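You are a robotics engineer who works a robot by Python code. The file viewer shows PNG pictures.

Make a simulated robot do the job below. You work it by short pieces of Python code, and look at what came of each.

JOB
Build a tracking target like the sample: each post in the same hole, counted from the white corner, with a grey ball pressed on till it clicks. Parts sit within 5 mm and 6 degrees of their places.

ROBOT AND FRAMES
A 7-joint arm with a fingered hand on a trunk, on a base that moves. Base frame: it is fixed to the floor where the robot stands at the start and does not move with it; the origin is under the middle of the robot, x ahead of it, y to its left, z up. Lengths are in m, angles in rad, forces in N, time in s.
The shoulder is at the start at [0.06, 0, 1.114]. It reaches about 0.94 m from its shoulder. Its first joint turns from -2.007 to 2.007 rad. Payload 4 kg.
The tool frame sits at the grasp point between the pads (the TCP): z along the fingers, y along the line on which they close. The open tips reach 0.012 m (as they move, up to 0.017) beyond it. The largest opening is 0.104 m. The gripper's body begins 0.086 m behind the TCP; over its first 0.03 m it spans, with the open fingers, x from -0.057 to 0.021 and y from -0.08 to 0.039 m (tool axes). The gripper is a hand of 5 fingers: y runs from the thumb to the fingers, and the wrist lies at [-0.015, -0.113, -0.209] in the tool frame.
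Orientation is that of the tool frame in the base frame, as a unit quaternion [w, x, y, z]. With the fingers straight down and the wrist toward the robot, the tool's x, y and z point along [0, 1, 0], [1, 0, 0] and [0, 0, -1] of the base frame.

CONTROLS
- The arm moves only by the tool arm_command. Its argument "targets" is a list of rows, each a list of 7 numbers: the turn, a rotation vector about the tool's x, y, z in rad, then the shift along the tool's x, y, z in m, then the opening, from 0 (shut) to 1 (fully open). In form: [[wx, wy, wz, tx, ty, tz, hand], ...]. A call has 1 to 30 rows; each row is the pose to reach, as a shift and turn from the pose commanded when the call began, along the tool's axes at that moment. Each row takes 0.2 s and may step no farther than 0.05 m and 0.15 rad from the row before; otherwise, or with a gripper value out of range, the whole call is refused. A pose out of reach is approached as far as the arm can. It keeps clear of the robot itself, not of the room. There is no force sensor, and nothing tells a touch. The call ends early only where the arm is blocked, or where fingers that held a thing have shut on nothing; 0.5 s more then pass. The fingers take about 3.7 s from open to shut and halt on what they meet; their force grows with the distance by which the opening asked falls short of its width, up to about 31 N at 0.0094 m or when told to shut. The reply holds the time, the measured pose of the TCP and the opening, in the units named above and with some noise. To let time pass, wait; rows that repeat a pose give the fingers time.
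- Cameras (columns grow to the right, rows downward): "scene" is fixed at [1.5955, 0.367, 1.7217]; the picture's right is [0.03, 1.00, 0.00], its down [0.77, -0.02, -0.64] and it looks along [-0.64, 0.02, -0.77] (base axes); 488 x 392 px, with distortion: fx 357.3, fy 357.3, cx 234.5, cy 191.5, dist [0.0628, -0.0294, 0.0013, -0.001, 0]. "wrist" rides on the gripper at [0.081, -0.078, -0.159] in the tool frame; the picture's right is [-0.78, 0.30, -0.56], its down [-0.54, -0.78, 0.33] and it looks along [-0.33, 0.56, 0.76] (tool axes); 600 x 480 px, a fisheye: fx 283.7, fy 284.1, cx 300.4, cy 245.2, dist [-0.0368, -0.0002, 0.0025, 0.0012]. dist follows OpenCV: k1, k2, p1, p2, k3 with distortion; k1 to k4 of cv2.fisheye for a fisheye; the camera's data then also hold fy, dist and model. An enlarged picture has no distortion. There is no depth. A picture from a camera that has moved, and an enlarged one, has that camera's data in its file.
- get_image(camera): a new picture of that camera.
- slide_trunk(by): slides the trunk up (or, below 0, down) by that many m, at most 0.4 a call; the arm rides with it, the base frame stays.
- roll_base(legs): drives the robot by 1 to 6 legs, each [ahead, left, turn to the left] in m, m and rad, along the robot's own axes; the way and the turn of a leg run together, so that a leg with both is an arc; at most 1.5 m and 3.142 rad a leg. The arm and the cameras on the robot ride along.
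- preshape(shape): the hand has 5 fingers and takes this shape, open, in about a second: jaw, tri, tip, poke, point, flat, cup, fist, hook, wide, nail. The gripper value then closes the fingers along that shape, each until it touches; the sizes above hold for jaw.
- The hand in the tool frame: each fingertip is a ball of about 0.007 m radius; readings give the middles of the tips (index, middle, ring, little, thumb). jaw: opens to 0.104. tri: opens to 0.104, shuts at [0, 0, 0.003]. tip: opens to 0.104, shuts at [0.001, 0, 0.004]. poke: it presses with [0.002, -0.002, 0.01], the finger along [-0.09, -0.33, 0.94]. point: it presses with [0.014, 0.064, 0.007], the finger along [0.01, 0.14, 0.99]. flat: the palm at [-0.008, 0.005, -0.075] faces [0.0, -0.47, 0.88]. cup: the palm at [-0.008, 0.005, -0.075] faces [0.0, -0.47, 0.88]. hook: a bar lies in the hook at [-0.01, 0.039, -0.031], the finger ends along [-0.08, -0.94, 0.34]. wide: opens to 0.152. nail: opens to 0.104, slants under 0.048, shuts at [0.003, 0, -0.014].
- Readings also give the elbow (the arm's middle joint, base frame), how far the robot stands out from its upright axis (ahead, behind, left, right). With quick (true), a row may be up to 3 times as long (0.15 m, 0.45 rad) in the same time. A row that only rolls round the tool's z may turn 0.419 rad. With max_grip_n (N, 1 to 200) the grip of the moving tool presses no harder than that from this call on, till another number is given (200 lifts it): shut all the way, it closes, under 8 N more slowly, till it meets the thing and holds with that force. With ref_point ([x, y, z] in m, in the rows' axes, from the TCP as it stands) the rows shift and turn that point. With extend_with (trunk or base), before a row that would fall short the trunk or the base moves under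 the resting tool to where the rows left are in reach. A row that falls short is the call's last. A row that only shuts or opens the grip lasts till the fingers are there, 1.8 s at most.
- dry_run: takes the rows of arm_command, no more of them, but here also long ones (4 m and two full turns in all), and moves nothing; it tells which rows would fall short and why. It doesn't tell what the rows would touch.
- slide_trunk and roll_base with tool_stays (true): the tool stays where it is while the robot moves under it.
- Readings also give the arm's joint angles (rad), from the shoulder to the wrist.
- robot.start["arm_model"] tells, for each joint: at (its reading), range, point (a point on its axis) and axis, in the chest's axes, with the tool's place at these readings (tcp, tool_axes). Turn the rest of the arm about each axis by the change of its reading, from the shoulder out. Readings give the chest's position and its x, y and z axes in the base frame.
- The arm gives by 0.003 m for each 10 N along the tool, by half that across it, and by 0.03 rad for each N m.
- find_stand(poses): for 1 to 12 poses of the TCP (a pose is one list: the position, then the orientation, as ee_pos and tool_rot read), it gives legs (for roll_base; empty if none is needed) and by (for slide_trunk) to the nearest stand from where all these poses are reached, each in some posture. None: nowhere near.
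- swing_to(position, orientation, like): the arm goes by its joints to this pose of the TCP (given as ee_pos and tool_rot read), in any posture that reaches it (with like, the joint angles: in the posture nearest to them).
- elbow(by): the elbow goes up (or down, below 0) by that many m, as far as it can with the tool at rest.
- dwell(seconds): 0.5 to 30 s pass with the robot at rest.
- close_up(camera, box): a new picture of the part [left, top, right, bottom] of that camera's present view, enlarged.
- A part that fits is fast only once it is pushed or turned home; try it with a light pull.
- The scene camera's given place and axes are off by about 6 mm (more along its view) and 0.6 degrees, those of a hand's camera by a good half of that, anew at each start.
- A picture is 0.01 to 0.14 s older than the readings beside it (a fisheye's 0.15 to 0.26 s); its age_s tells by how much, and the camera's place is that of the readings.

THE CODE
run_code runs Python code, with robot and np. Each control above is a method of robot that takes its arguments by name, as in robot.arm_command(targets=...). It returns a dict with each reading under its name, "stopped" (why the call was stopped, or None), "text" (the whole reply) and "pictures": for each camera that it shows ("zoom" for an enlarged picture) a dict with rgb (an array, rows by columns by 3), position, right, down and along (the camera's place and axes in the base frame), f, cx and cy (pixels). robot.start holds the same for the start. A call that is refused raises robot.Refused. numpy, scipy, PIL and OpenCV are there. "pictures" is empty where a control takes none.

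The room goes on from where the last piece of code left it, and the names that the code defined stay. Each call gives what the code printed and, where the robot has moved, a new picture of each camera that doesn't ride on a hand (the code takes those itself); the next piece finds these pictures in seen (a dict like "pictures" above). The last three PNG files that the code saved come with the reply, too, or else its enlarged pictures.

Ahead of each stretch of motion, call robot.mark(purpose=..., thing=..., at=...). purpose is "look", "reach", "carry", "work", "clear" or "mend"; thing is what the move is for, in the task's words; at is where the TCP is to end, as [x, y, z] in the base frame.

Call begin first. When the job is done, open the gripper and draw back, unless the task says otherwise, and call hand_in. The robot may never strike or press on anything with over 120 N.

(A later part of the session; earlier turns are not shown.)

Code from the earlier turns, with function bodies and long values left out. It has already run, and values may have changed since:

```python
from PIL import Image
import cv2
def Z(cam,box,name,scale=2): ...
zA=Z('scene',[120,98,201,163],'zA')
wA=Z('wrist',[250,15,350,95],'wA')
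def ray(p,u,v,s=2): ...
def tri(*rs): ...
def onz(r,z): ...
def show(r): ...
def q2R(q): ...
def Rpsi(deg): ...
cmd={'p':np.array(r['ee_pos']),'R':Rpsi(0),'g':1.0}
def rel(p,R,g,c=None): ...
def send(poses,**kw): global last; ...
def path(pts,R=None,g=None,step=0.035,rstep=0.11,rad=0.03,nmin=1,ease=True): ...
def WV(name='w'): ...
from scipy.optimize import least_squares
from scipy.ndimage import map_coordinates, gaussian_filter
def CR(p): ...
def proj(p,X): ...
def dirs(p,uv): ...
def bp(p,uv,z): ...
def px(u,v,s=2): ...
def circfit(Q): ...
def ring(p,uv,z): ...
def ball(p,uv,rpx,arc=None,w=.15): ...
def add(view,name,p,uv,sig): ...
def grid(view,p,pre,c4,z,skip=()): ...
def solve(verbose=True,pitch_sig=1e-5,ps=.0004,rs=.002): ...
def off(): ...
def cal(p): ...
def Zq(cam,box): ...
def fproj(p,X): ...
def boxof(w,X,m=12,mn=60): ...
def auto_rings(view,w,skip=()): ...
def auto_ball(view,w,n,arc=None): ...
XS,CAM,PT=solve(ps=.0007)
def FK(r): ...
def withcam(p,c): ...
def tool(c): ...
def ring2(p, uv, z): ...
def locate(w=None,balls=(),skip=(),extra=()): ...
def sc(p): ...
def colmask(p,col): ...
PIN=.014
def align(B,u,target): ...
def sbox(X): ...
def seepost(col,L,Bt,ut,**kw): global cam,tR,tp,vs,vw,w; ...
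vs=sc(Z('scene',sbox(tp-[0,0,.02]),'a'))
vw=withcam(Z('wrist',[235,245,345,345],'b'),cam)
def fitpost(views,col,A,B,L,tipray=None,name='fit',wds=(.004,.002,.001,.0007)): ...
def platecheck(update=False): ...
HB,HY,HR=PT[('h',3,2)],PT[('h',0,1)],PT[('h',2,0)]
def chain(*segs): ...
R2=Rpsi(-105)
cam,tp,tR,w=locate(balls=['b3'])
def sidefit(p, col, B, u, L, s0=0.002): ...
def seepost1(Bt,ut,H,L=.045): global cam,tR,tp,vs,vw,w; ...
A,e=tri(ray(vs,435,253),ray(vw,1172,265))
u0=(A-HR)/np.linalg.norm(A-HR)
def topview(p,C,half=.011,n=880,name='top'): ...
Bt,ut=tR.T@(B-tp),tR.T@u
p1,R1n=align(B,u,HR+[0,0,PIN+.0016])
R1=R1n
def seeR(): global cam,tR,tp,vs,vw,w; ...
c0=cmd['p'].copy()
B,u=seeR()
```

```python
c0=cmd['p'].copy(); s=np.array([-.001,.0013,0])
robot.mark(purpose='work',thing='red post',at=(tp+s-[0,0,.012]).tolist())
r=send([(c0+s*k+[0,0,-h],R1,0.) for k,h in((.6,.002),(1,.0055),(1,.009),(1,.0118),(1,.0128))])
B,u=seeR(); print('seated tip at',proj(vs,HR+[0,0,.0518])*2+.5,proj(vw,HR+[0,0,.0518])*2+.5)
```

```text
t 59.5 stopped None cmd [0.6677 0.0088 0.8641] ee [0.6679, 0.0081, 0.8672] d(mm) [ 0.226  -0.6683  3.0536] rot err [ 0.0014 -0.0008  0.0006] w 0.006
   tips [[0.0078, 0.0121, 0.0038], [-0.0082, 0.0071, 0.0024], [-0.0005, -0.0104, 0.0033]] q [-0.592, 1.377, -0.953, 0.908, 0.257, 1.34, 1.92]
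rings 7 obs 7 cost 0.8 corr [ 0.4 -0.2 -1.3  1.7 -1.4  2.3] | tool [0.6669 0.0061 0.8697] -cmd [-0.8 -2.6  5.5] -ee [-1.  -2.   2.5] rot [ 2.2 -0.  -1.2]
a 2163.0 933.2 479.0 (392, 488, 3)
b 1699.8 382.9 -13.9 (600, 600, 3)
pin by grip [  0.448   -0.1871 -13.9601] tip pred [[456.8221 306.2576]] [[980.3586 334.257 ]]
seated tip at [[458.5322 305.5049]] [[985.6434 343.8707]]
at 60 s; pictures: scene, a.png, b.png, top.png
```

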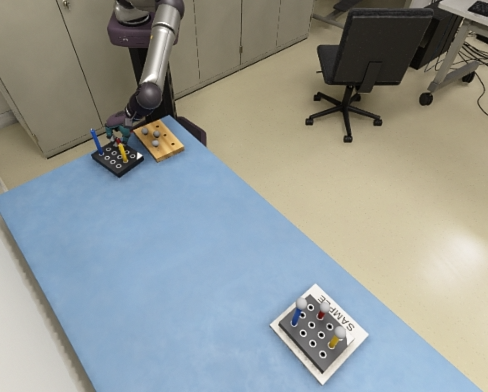

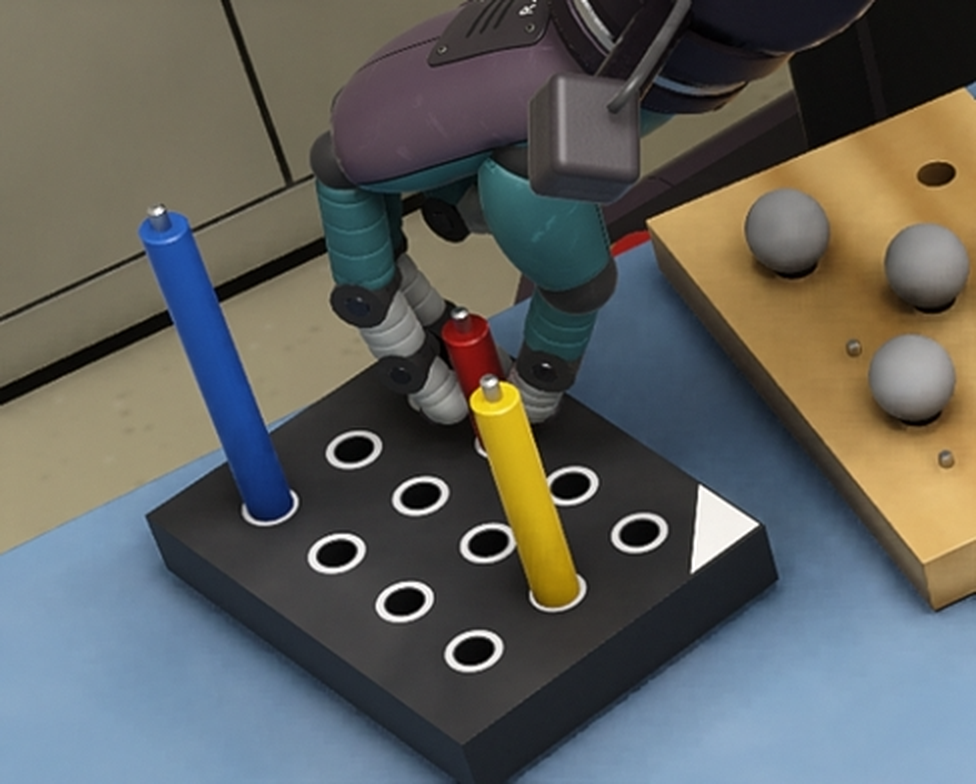

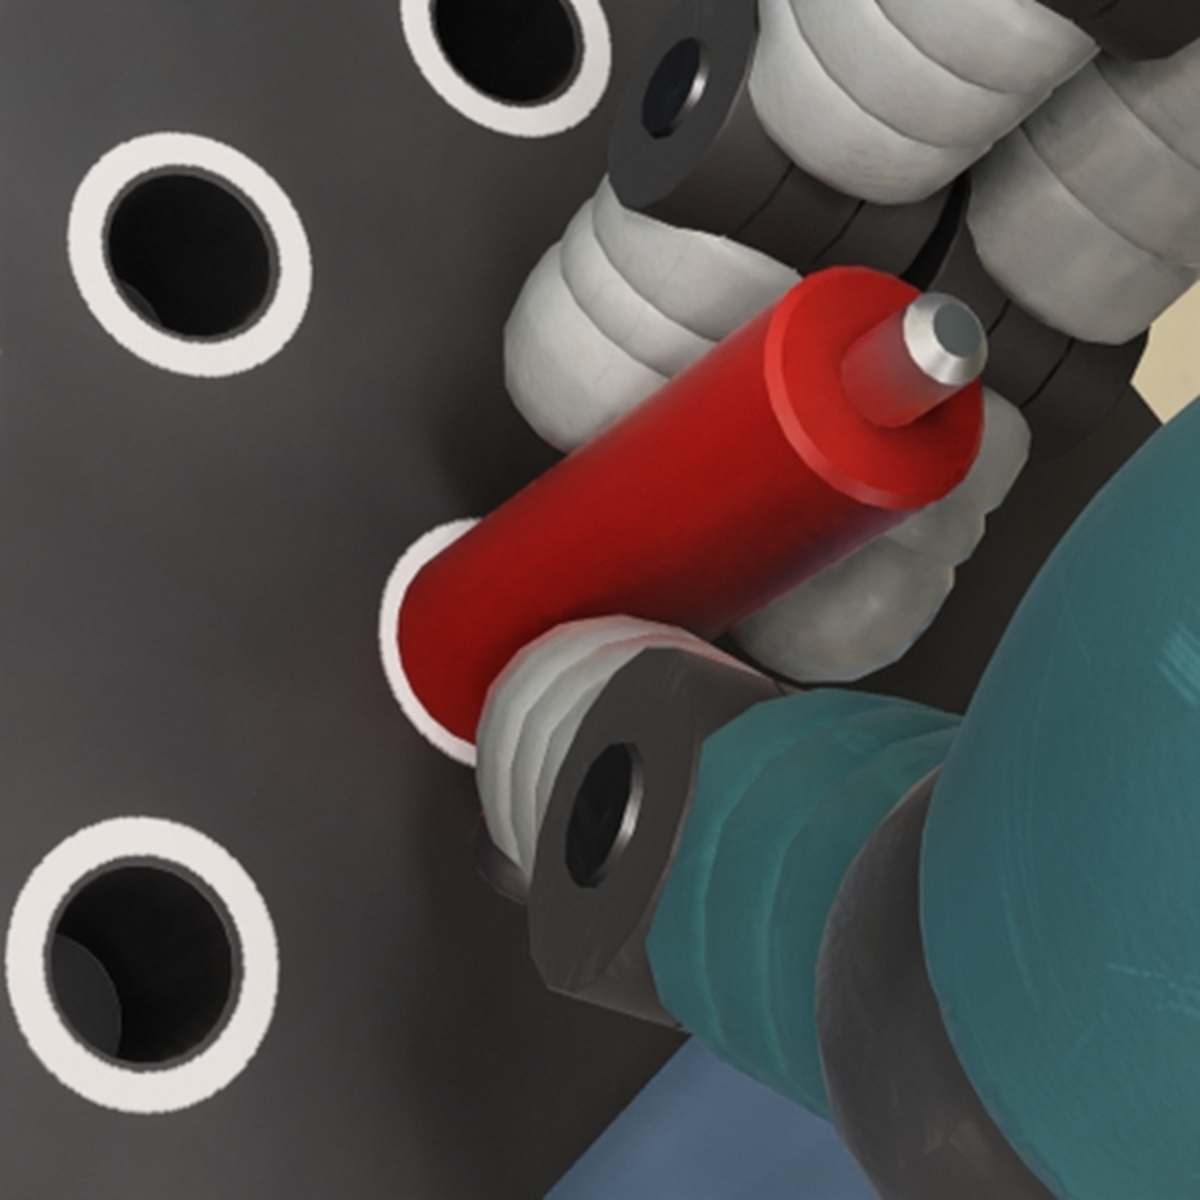

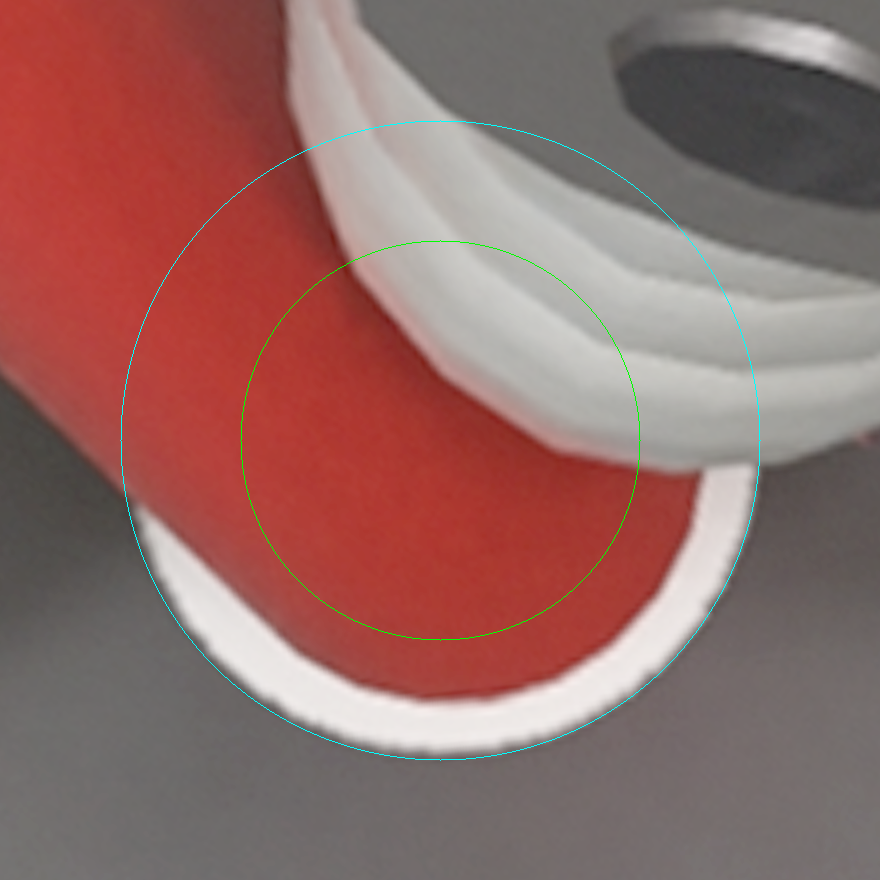

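```python
c0=cmd['p'].copy()
robot.mark(purpose='clear',thing='red post',at=(tp+[0,0,.05]).tolist())
r=send(chain([(c0+[0,0,.001],R1,.08),(c0+[0,0,.001],R1,.2)],lambda:path([c0+[0,0,.052]],g=.26,step=.016)))
platecheck()
BC=np.array([.0005,.0015,.0036])
OFF=np.array([-.0025,-.003,.003])
T=PT['b3']-R2@BC
robot.mark(purpose='reach',thing='grey ball',at=T.tolist())
r=send(chain(lambda:path([T+[0,0,.056]-OFF,T+[0,0,.0055]-OFF],R=R2,g=.38,step=.019,rad=.028),[(T+[0,0,.004]-OFF,R2,.38)]))
cam,tp,tR,w=locate(WV(),balls=['b3']); print('err tool',tR.T@(tp-T)*1e3)
_=Z('scene',[70,95,195,185],'a'); _=Z('wrist',[215,235,345,355],'b')
```

```text
t 61.6 stopped None cmd [0.6677 0.0088 0.9161] ee [0.6662, 0.0085, 0.9177] d(mm) [-1.474  -0.2683  1.5536] rot err [ 0.0014 -0.0008  0.0006] w 0.0274
   tips [[0.0089, 0.0199, 0.0035], [-0.0078, 0.0204, 0.0039], [-0.0006, -0.0211, 0.0026]] q [-0.606, 1.292, -0.974, 0.927, 0.227, 1.393, 1.878]
plate rings 8 shift mm [ 0.0041 -0.0128] turn deg 0.01
t 64.2 stopped None cmd [0.6587 0.127  0.8614] ee [0.6584, 0.1264, 0.8617] d(mm) [-0.2902 -0.5626  0.2673] rot err [-0.0005 -0.004  -0.003 ] w 0.0392
   tips [[0.0088, 0.0267, 0.0039], [-0.0087, 0.0255, 0.004], [-0.0009, -0.027, 0.0033]] q [-0.641, 1.4, -0.866, 0.712, 0.302, 1.538, 2.032]
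cam in tool [ 0.0805 -0.0775 -0.1569] [-0.3347  0.557   0.7601] [-0.7753  0.2956 -0.5581]
rings 6 obs 7 cost 2.8 corr [-0.1  0.4 -0.1 -1.  -3.   0.7] | tool [0.6581 0.125  0.8631] -cmd [-0.6 -2.   1.7] -ee [-0.3 -1.4  1.4] rot [-3.2 -6.1 -2.3]
err tool [ 1.5856 -1.4505 -2.6419]
a 1416.6 643.6 399.1 (392, 488, 3)
b 1201.0 397.5 66.8 (600, 600, 3)
at 64 s; pictures: scene, w.png, a.png, b.png
```

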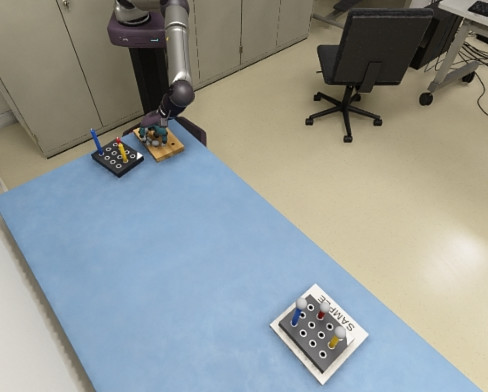

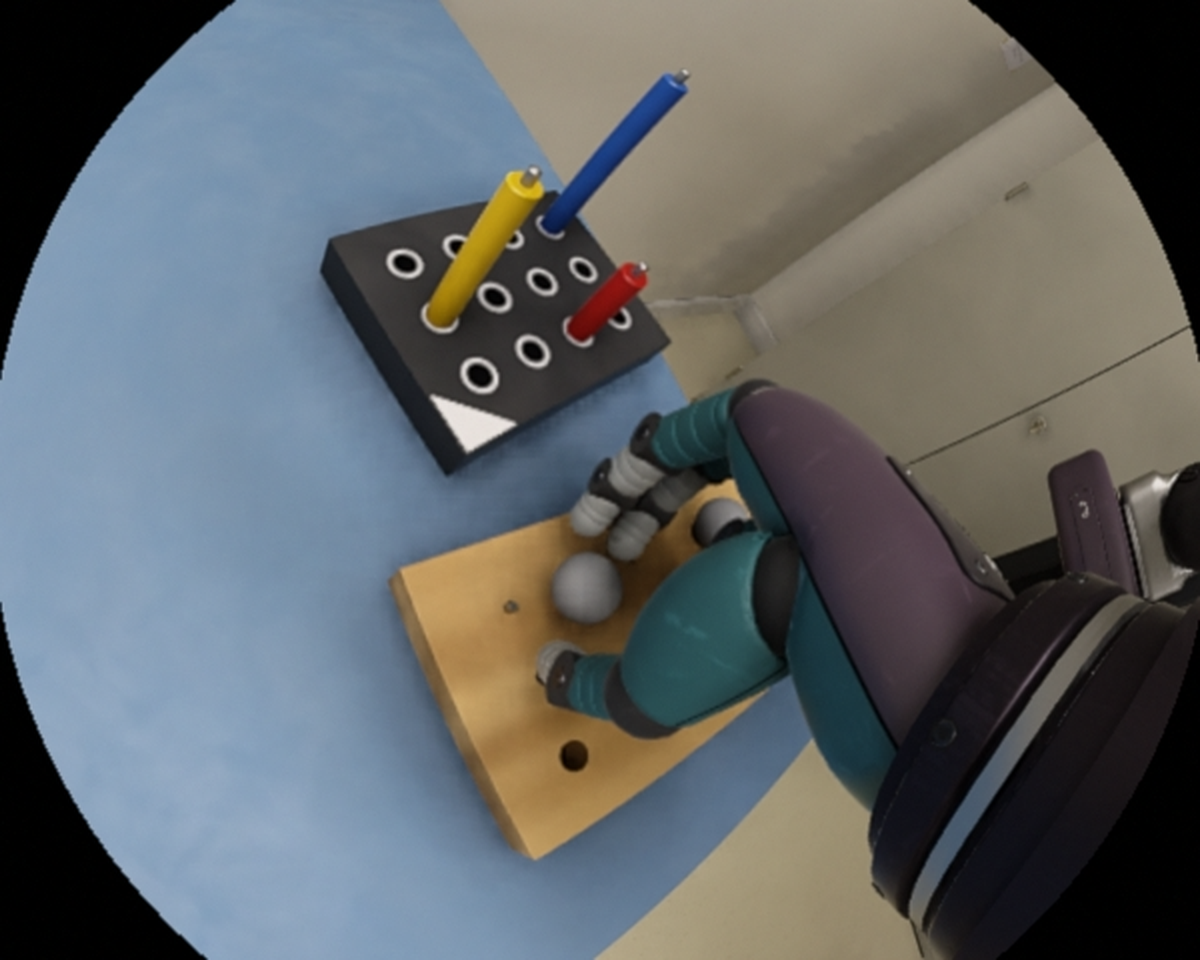

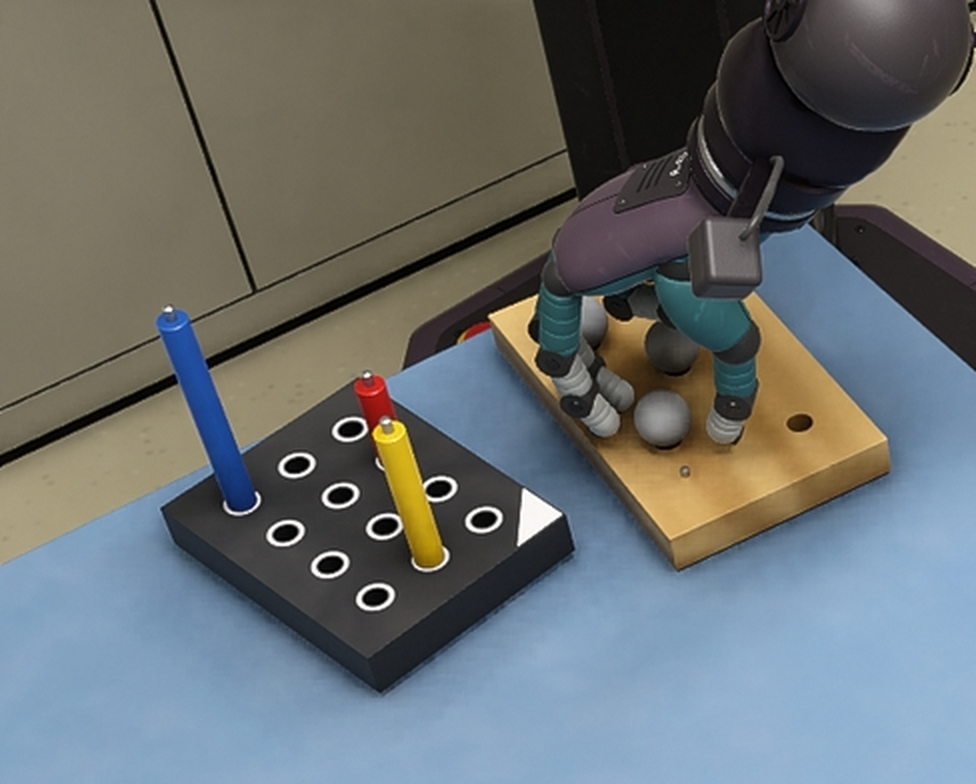

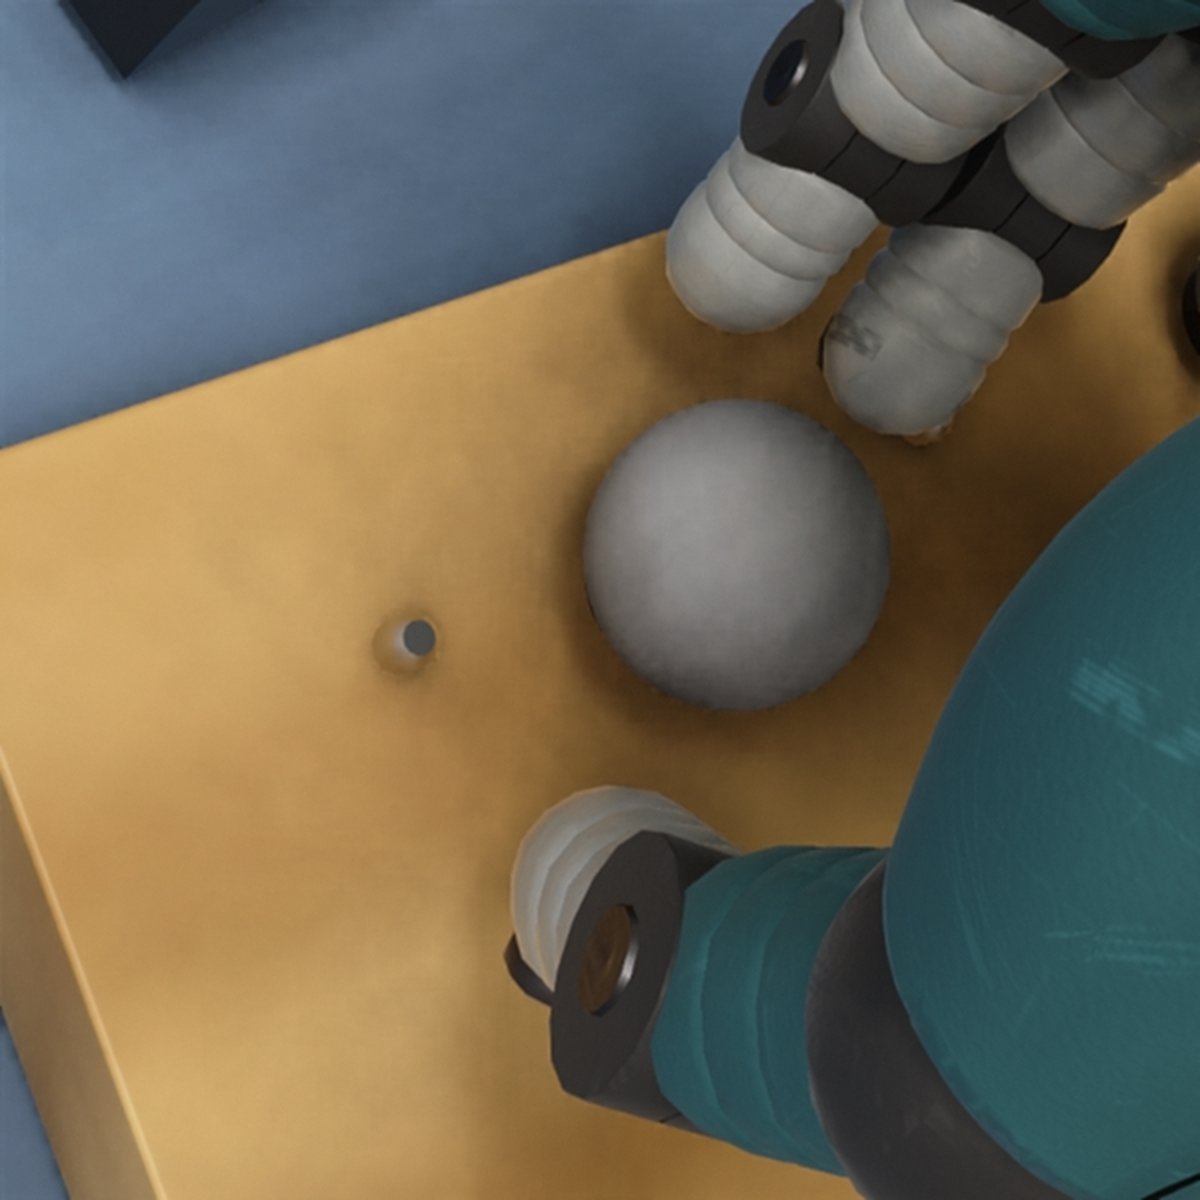

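```python
BC=np.array([.0002,.0009,.0036])
T=PT['b3']-R2@BC
c0=cmd['p'].copy(); p1=c0+(T-tp)
r=send([(c0+(p1-c0)*.7,R2,.335),(p1,R2,.29)])
cam,tp,tR,w=locate(balls=['b3']); print('err tool',tR.T@(tp-T)*1e3,'ball in tool',tR.T@(PT['b3']-tp))
vs=sc(Z('scene',sbox(tp),'a')); vw=withcam(Z('wrist',[245,245,345,345],'b'),cam)
```

```text
t 65.2 stopped None cmd [0.6569 0.1253 0.8588] ee [0.6559, 0.1235, 0.8603] d(mm) [-1.0315 -1.8107  1.5176] rot err [-0.0005 -0.004  -0.003 ] w 0.0309
   tips [[0.0088, 0.0215, 0.004], [-0.0089, 0.0224, 0.004], [0.0002, -0.0198, 0.0012]] q [-0.646, 1.396, -0.866, 0.73, 0.302, 1.525, 2.03]
rings 6 obs 7 cost 2.3 corr [-1.2  0.4 -0.6 -1.2 -1.3 -0. ] | tool [0.6563 0.1227 0.8612] -cmd [-0.6 -2.6  2.4] -ee [ 0.4 -0.8  0.9] rot [-2.8 -6.2 -2.3]
err tool [ 0.1484  0.5414 -0.7405] ball in tool [0.     0.0004 0.0043]
a 2157.6 717.8 490.6 (392, 488, 3)
b 1600.8 332.9 1.4 (600, 600, 3)
at 65 s; pictures: scene, a.png, b.png
```

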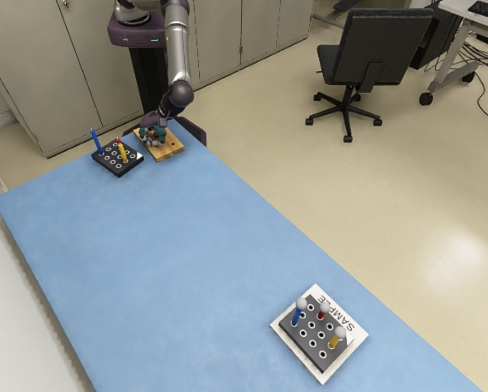

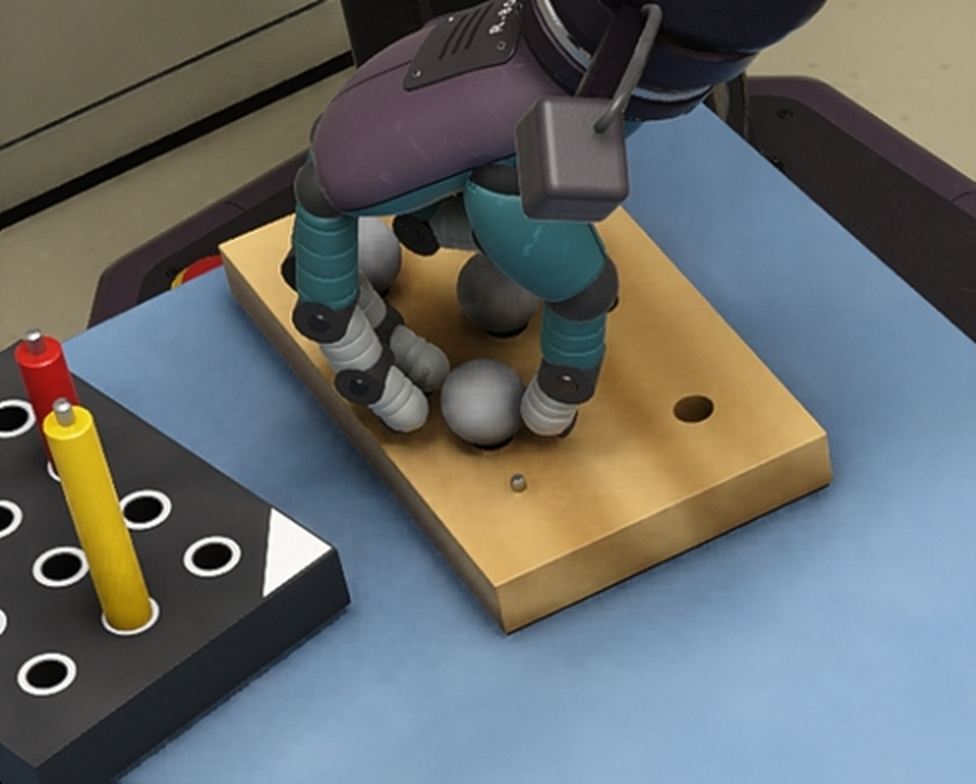

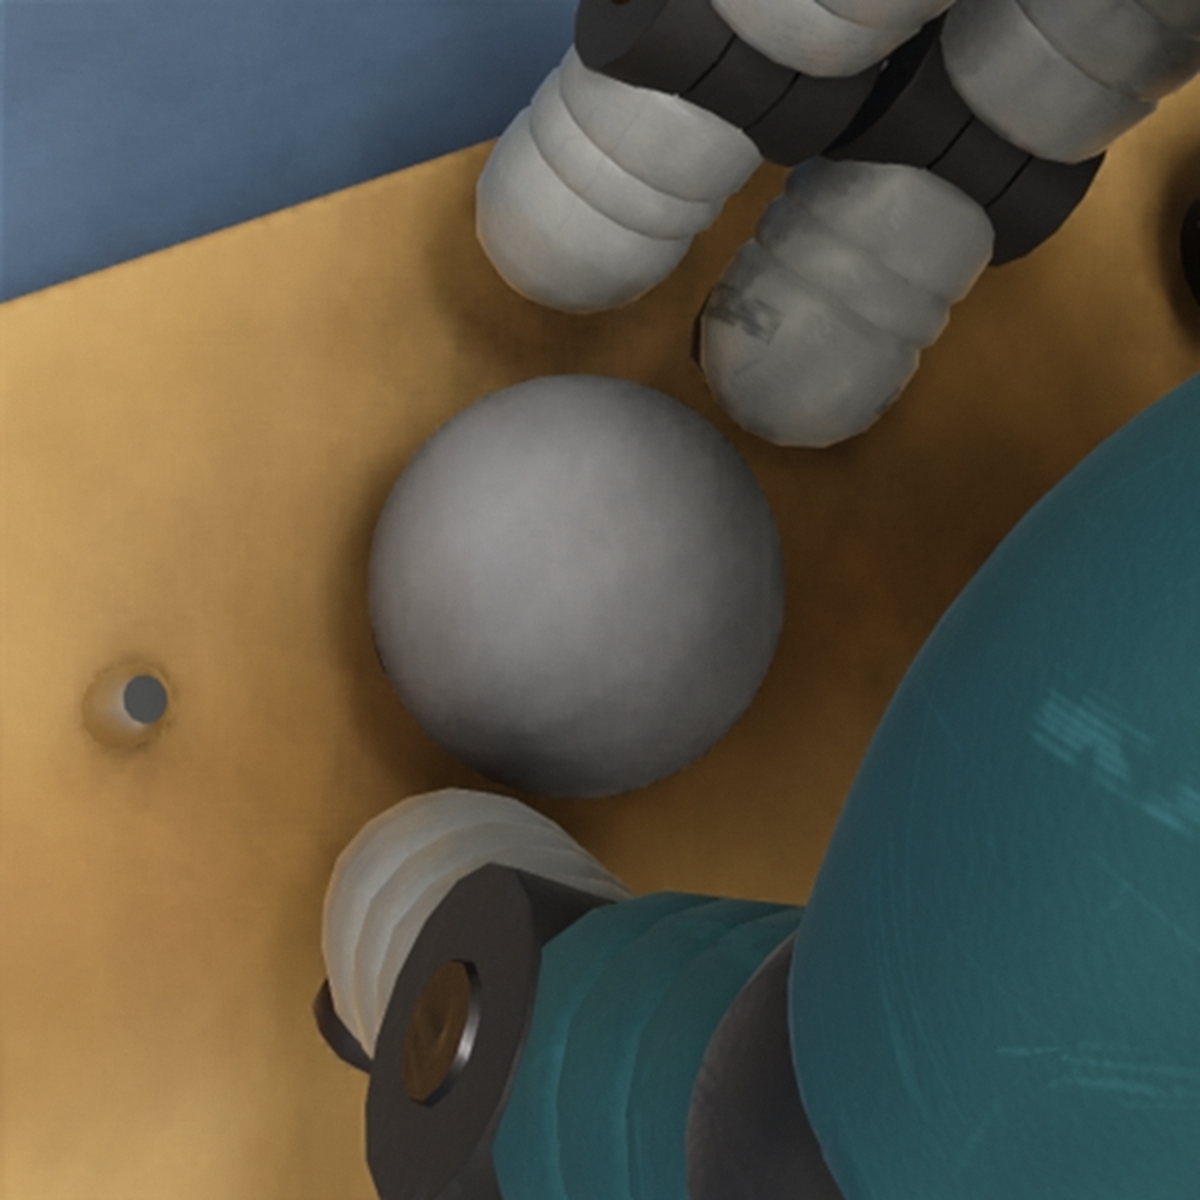

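```python
def ballfit(p,C,w=.1):
    d=np.linalg.norm(C-p['position']); uv=proj(p,C)[0]; ang=np.arcsin(.0125/d)
    im=gaussian_filter(p['rgb'].astype(float),(.6,.6,0)); d0=dirs(p,uv)[0]
    for ww in (.25,.1,.05):
        e1=np.cross([0,1,0],d0); e1/=np.linalg.norm(e1); e2=np.cross(d0,e1); D=[]
        for a in np.linspace(0,2*np.pi,120,endpoint=False):
            t=ang*np.linspace(1-ww,1+ww,61); dd=np.outer(np.cos(t),d0)+np.outer(np.sin(t),np.cos(a)*e1+np.sin(a)*e2)
            q=dd[:,:2]/dd[:,2:]*p['f']+[p['cx'],p['cy']]
            v=np.array([map_coordinates(im[...,c],[q[:,1],q[:,0]],order=1,mode='nearest') for c in range(3)])
            gr=gaussian_filter(np.linalg.norm(np.gradient(v,axis=1),axis=0),2); j=np.argmax(gr)
            if 2<j<58: D.append(dd[j])
        D=np.array(D)
        def f(x):
            c=d0+x[0]*e1+x[1]*e2; c/=np.linalg.norm(c); return (np.arccos(D@c)-ang)*p['f']
        s=least_squares(f,[0,0],loss='cauchy',f_scale=.5,x_scale=1e-3); nin=(abs(f(s.x))<1).sum(); d0=d0+s.x[0]*e1+s.x[1]*e2; d0/=np.linalg.norm(d0)
    return (p['position'],CR(p)@d0),nin
def crop(p,C,half,name,lines=(),n=900):
    uv=proj(p,C)[0]; h=half/np.linalg.norm(C-p['position'])*p['f']; k=n/2/h
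    M=np.float32([[k,0,n/2-k*uv[0]],[0,k,n/2-k*uv[1]]]); im=cv2.warpAffine(p['rgb'],M,(n,n),flags=cv2.INTER_CUBIC)
    im=np.ascontiguousarray((255*(im/255.)**.75).astype(np.uint8))
    for X,c in lines: cv2.polylines(im,[np.int32(((proj(p,X)-uv)*k+n/2).round())],True,c,1)
    Image.fromarray(im).save(name+'.png')
def circ(C,u,r):
    e1=np.cross(u,[.3,1,0]);e1/=np.linalg.norm(e1);e2=np.cross(u,e1);e2/=np.linalg.norm(e2);a=np.linspace(0,2*np.pi,60); return C+r*(np.outer(np.cos(a),e1)+np.outer(np.sin(a),e2))
CH=.0137; UP=np.array([0,0,1.])
def seeball(Ct,tip=None,**kw):
    global cam,tp,tR,w,vs,vw
    cam,tp,tR,w=locate(**kw); C=tp+tR@Ct
    vs=sc(Zq('scene',sbox(C))); vw=withcam(Zq('wrist',[235,255,335,345]),cam)
    (r1,n1),(r2_,n2)=ballfit(vs,C),ballfit(vw,C); C2,e=tri(r1,r2_)
    Cw=r2_[0]+r2_[1]*((C-r2_[0])@r2_[1])
    print('ball stereo',C2,e,(n1,n2),'in tool',tR.T@(C2-tp),'| wrist ray only, in tool',tR.T@(Cw-tp),'scene ray miss',(r1[0]+r1[1]*((Cw-r1[0])@r1[1])-Cw)*1e3)
    for p,nm in((vs,'a'),(vw,'b')):
        L=[(circ(C2,C2-p['position'],.0125),(0,255,0)),(circ(C2-UP*CH,UP,.006),(255,128,0))]
        if tip is not None: L+=[(circ(tip,UP,.0015),(0,255,255)),(circ(tip-UP*.0068,UP,.006),(0,255,255))]
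        crop(p,C2-UP*.008,.035,nm,L)
    return C2,Cw
p1=cmd['p']+R2@[0,-.001,.001]
r=send([(p1,R2,.265),(p1,R2,0.)],max_grip_n=15)
C,Cw=seeball(BC); print((C-PT['b3'])*1e3)
```

```text
t 66.9 stopped None cmd [0.6572 0.1263 0.8578] ee [0.655, 0.1259, 0.8577] d(mm) [-2.1904 -0.3766 -0.0824] rot err [-0.0003 -0.002  -0.003 ] w 0.0173
   tips [[0.0089, 0.0155, 0.0042], [-0.0089, 0.0141, 0.0036], [-0.001, -0.0159, 0.0029]] q [-0.648, 1.4, -0.864, 0.728, 0.302, 1.525, 2.033]
rings 6 obs 6 cost 0.3 corr [-0.5  0.1 -1.  -0.3 -0.6  1.4] | tool [0.6557 0.1244 0.8601] -cmd [-1.5 -1.8  2.3] -ee [ 0.7 -1.5  2.4] rot [-0.8 -5.8 -1.9]
ball stereo [0.6558 0.1237 0.8569] [0.16, 0.16] (np.int64(104), np.int64(96)) in tool [0.0003 0.0007 0.0032] | wrist ray only, in tool [0.0001 0.001  0.0035] scene ray miss [-0.0464  0.3424 -0.0441]
[-0.4373  1.3053  0.0855]
at 67 s; pictures: scene, a.png, b.png
```

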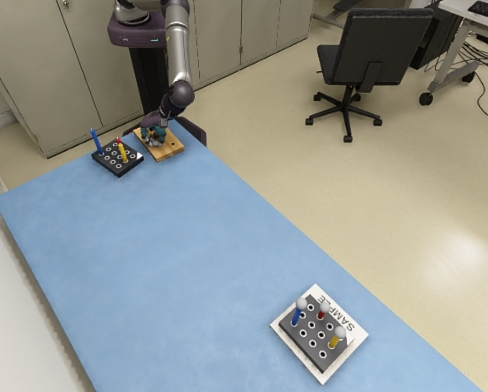

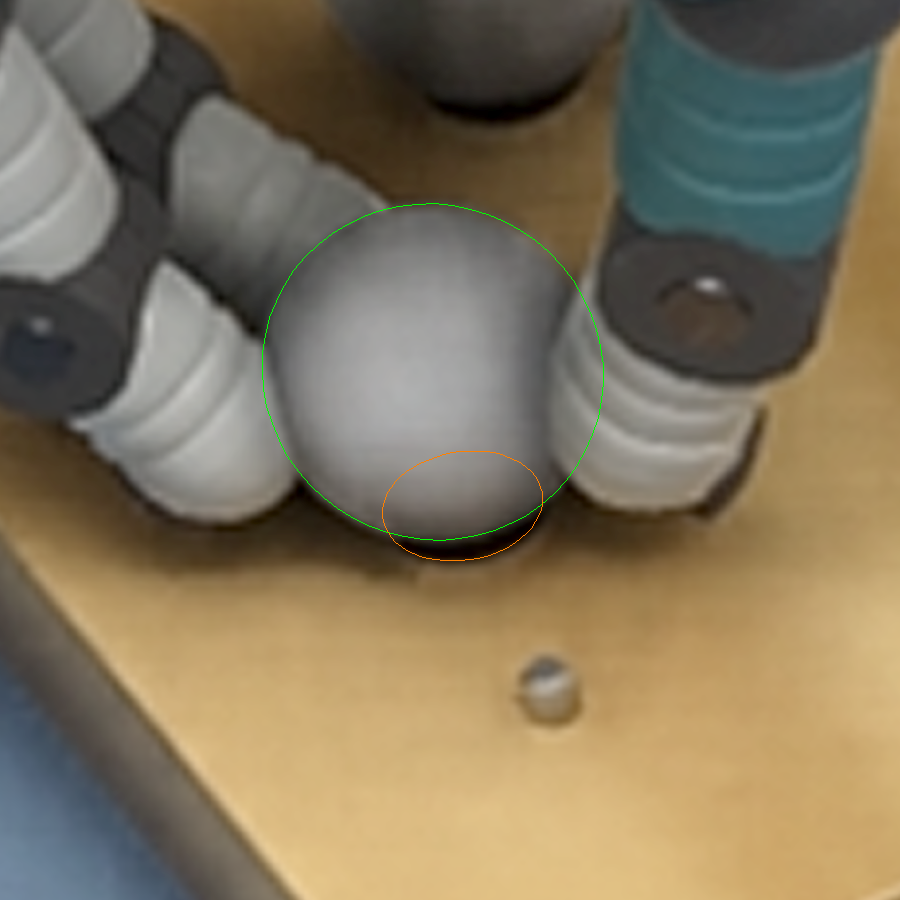

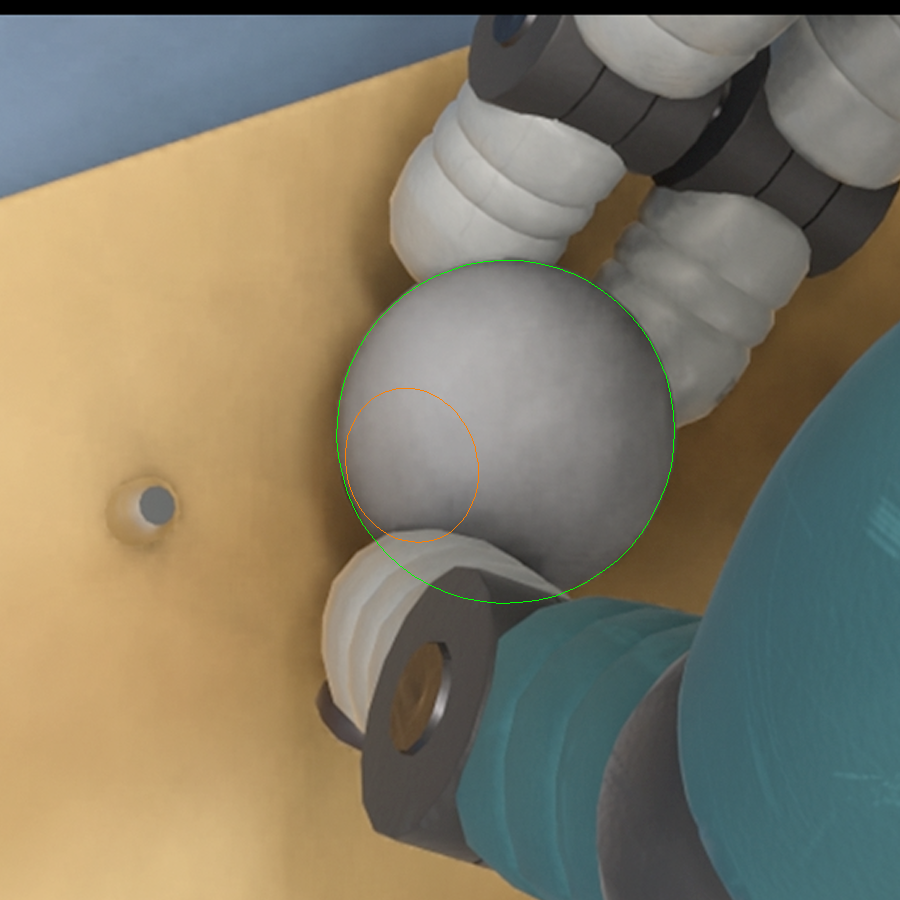

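```python
Ct=tR.T@(C-tp)
TIP={}
for col,H,L in(('R',HR,.045),('Y',HY,.075),('B',HB,.105)):
    pw=withcam(Zq('wrist',boxof(w,[H,H+[0,0,L+.007]],m=14,mn=100)),cam); ps_=sc(Zq('scene',sbox(H+[0,0,L/2])))
    Bq,uq=fitpost([ps_,pw],col,H+[0,0,L+.0068],H,L,wds=(.002,.001,.0007),name='f'+col); TIP[col]=Bq+uq*(L+.0068); print(col,(Bq-H)*1e3,(TIP[col]-H)*1e3)
crop(sc(zA),PT['b3']-UP*.008,.035,'ref',[(circ(PT['b3'],PT['b3']-zA['position'],.0125),(0,255,0)),(circ(PT['b3']-UP*CH,UP,.0065),(255,128,0))])
cw0=withcam(wA,CAM['w0']); crop(cw0,PT['s_ballB']-UP*.008,.04,'ref2',[(circ(PT['s_ballB'],PT['s_ballB']-wA['position'],.0125),(0,255,0)),(circ(PT['s_ballB']-UP*CH,UP,.0065),(255,128,0))])
```

```text
post foot [0.669  0.0032 0.847 ] axis [0.0032 0.0048 1.    ] tilt deg 0.3 inliers [(39, 42), (106, 107)] dr [-0.0652 -0.0474]
R [ 0.3492 -0.0789  0.0739] [ 0.5131  0.1709 51.8731]
post foot [0.7308 0.0288 0.8469] axis [0.0004 0.0028 1.    ] tilt deg 0.2 inliers [(127, 144), (164, 167)] dr [0.0631 0.0327]
Y [ 0.1789 -0.2411  0.011 ] [ 0.2128 -0.0103 81.8106]
post foot [ 0.6943 -0.0584  0.8469] axis [0.0001 0.0024 1.    ] tilt deg 0.1 inliers [(198, 223), (226, 227)] dr [-0.1039 -0.0736]
B [-0.046   0.2879  0.0247] [ -0.0356   0.5576 111.8244]
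at 67 s; pictures: fB1.png, ref.png, ref2.png
```

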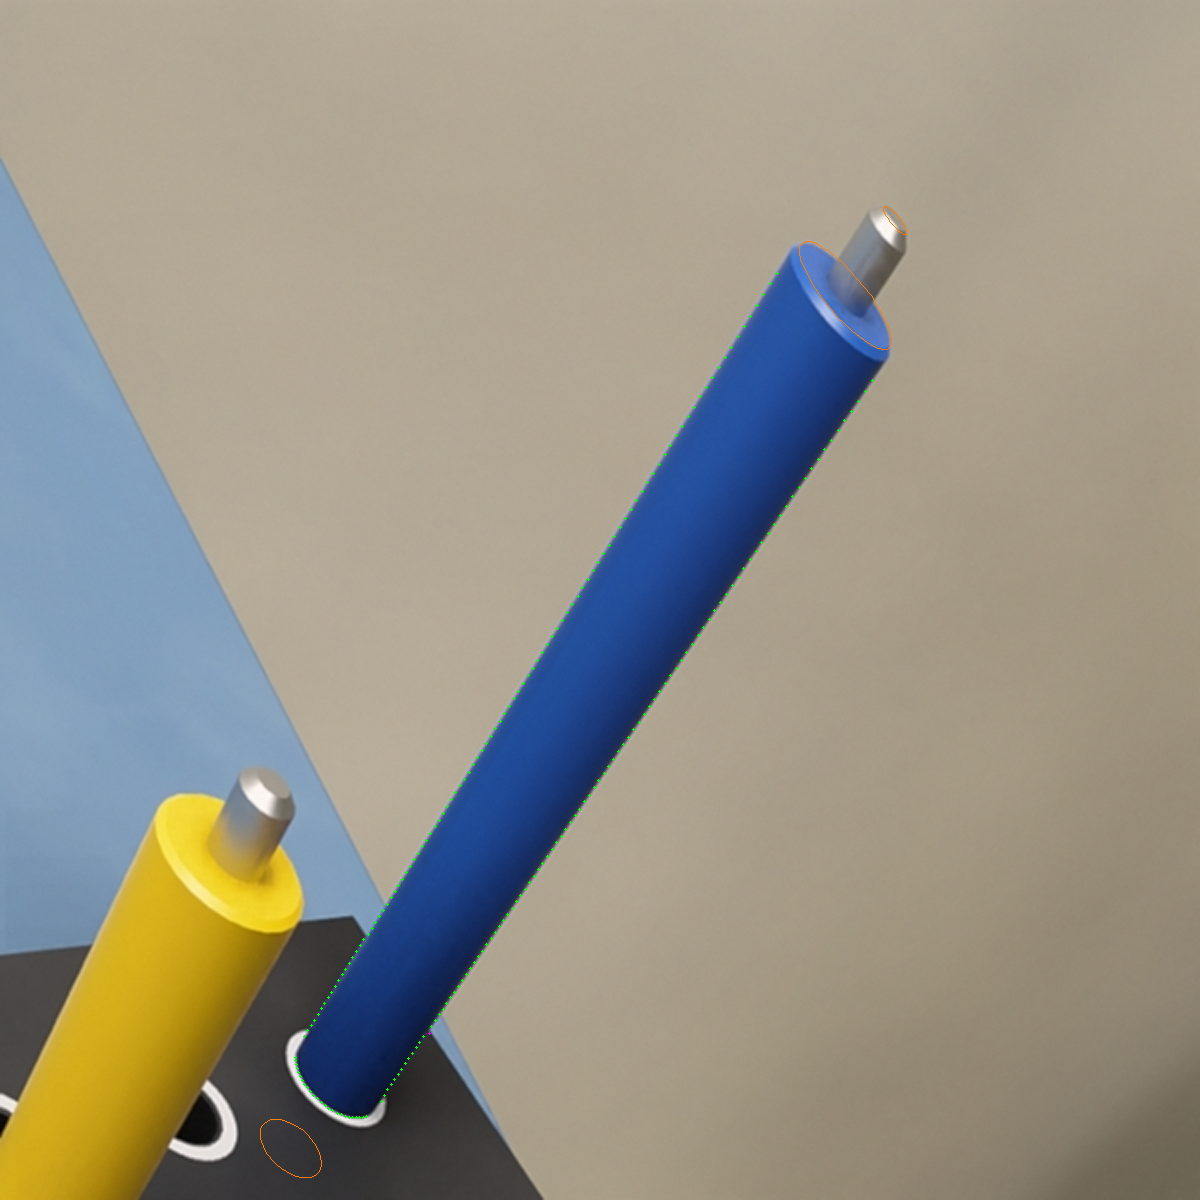

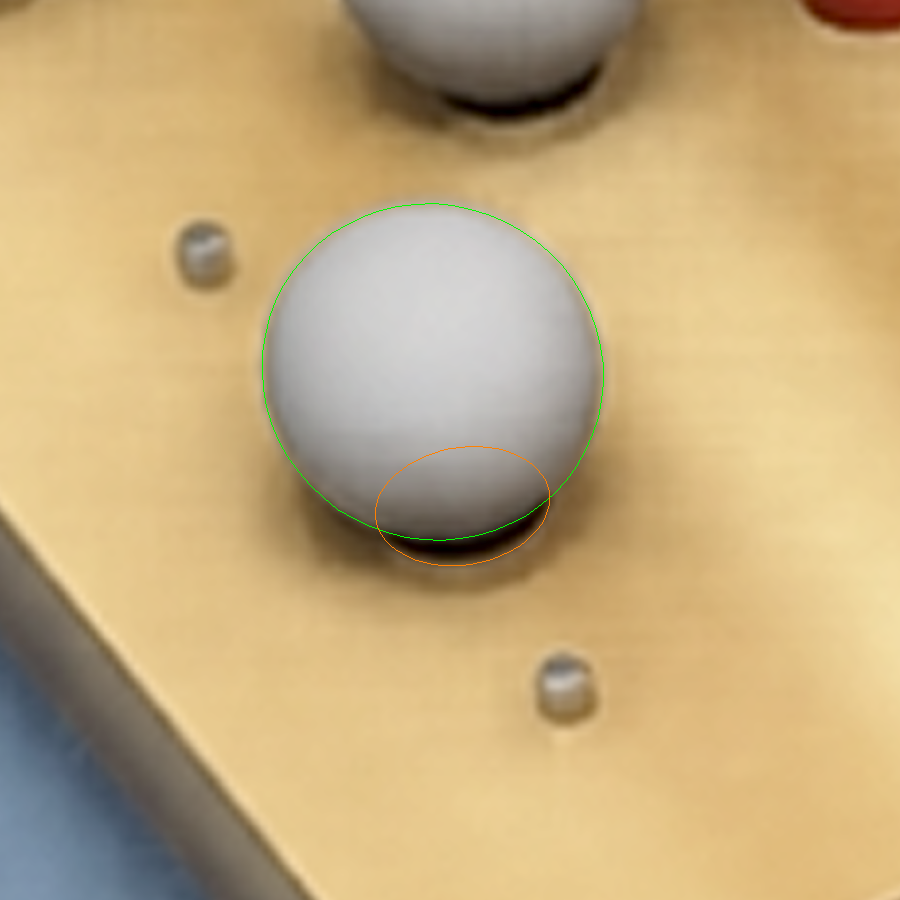

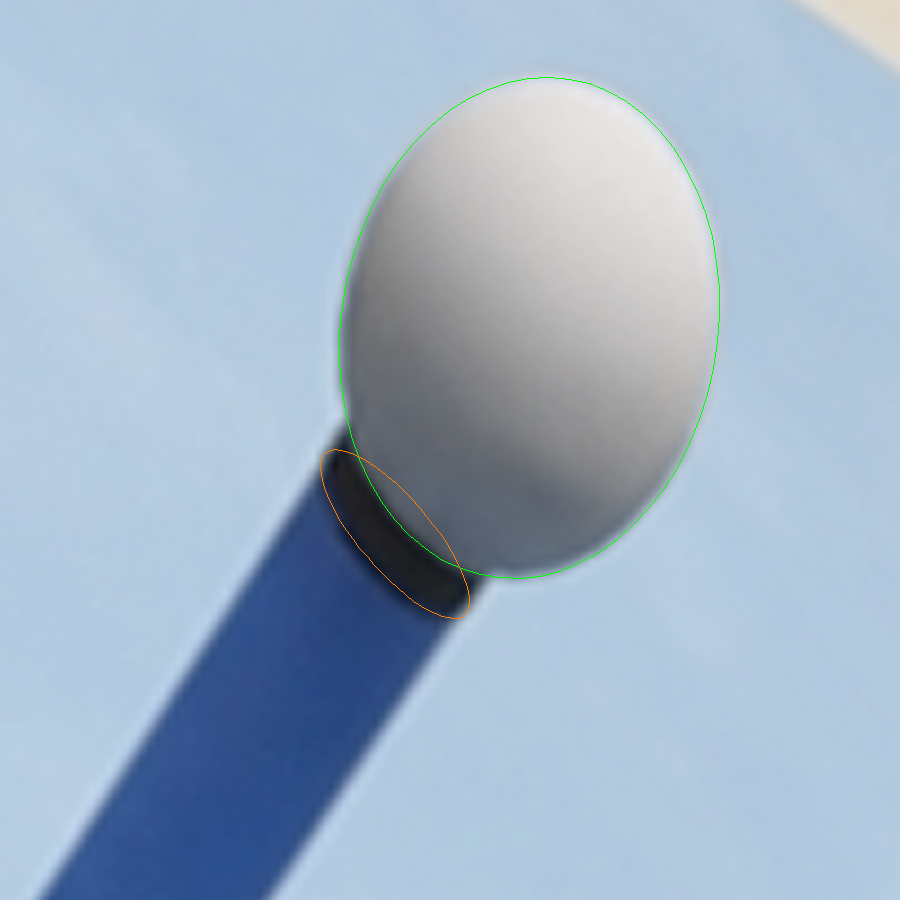

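```python
CH=.0135
def ballfit2(): pass
dlt=TIP['R']+UP*CH-C; c0=cmd['p'].copy(); e=np.array([.0005,-.0005,-.0015])
robot.mark(purpose='carry',thing='grey ball',at=(tp+dlt-UP*.0068).tolist())
r=send(chain(lambda:path([c0+[0,0,.06],c0+dlt+e+[0,0,.024],c0+dlt+e+[0,0,.0062]],step=.017,rad=.025),[(c0+dlt+e+[0,0,.0052],R2,0.),(c0+dlt+e+[0,0,.005],R2,0.)]))
C,Cw=seeball(Ct,TIP['R']); print('socket - tip',(C-UP*CH-TIP['R'])*1e3,(Cw-UP*CH-TIP['R'])*1e3)
```

```text
t 69.9 stopped None cmd [0.671  0.0056 0.9166] ee [0.6706, 0.0042, 0.9191] d(mm) [-0.3968 -1.3827  2.4693] rot err [-0.0003 -0.002  -0.003 ] w 0.0176
   tips [[0.0076, 0.0148, 0.0032], [-0.0105, 0.0145, 0.0042], [0.0002, -0.0162, 0.0026]] q [-0.532, 1.267, -0.923, 0.881, 0.258, 1.424, 1.813]
rings 7 obs 7 cost 0.4 corr [-0.4 -0.1  1.8  0.2  0.3 -0.2] | tool [0.6695 0.0028 0.9216] -cmd [-1.5 -2.8  5. ] -ee [-1.1 -1.4  2.5] rot [-1.  -4.7 -1.9]
ball stereo [0.6682 0.0014 0.9159] [0.3, 0.3] (np.int64(97), np.int64(88)) in tool [-0.001   0.0016  0.0057] | wrist ray only, in tool [0.0003 0.0007 0.0032] scene ray miss [ 0.486   0.5317 -0.7925]
socket - tip [-0.9902 -2.084   3.6323] [ 0.4915 -1.5381  6.122 ]
at 70 s; pictures: scene, a.png, b.png
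```

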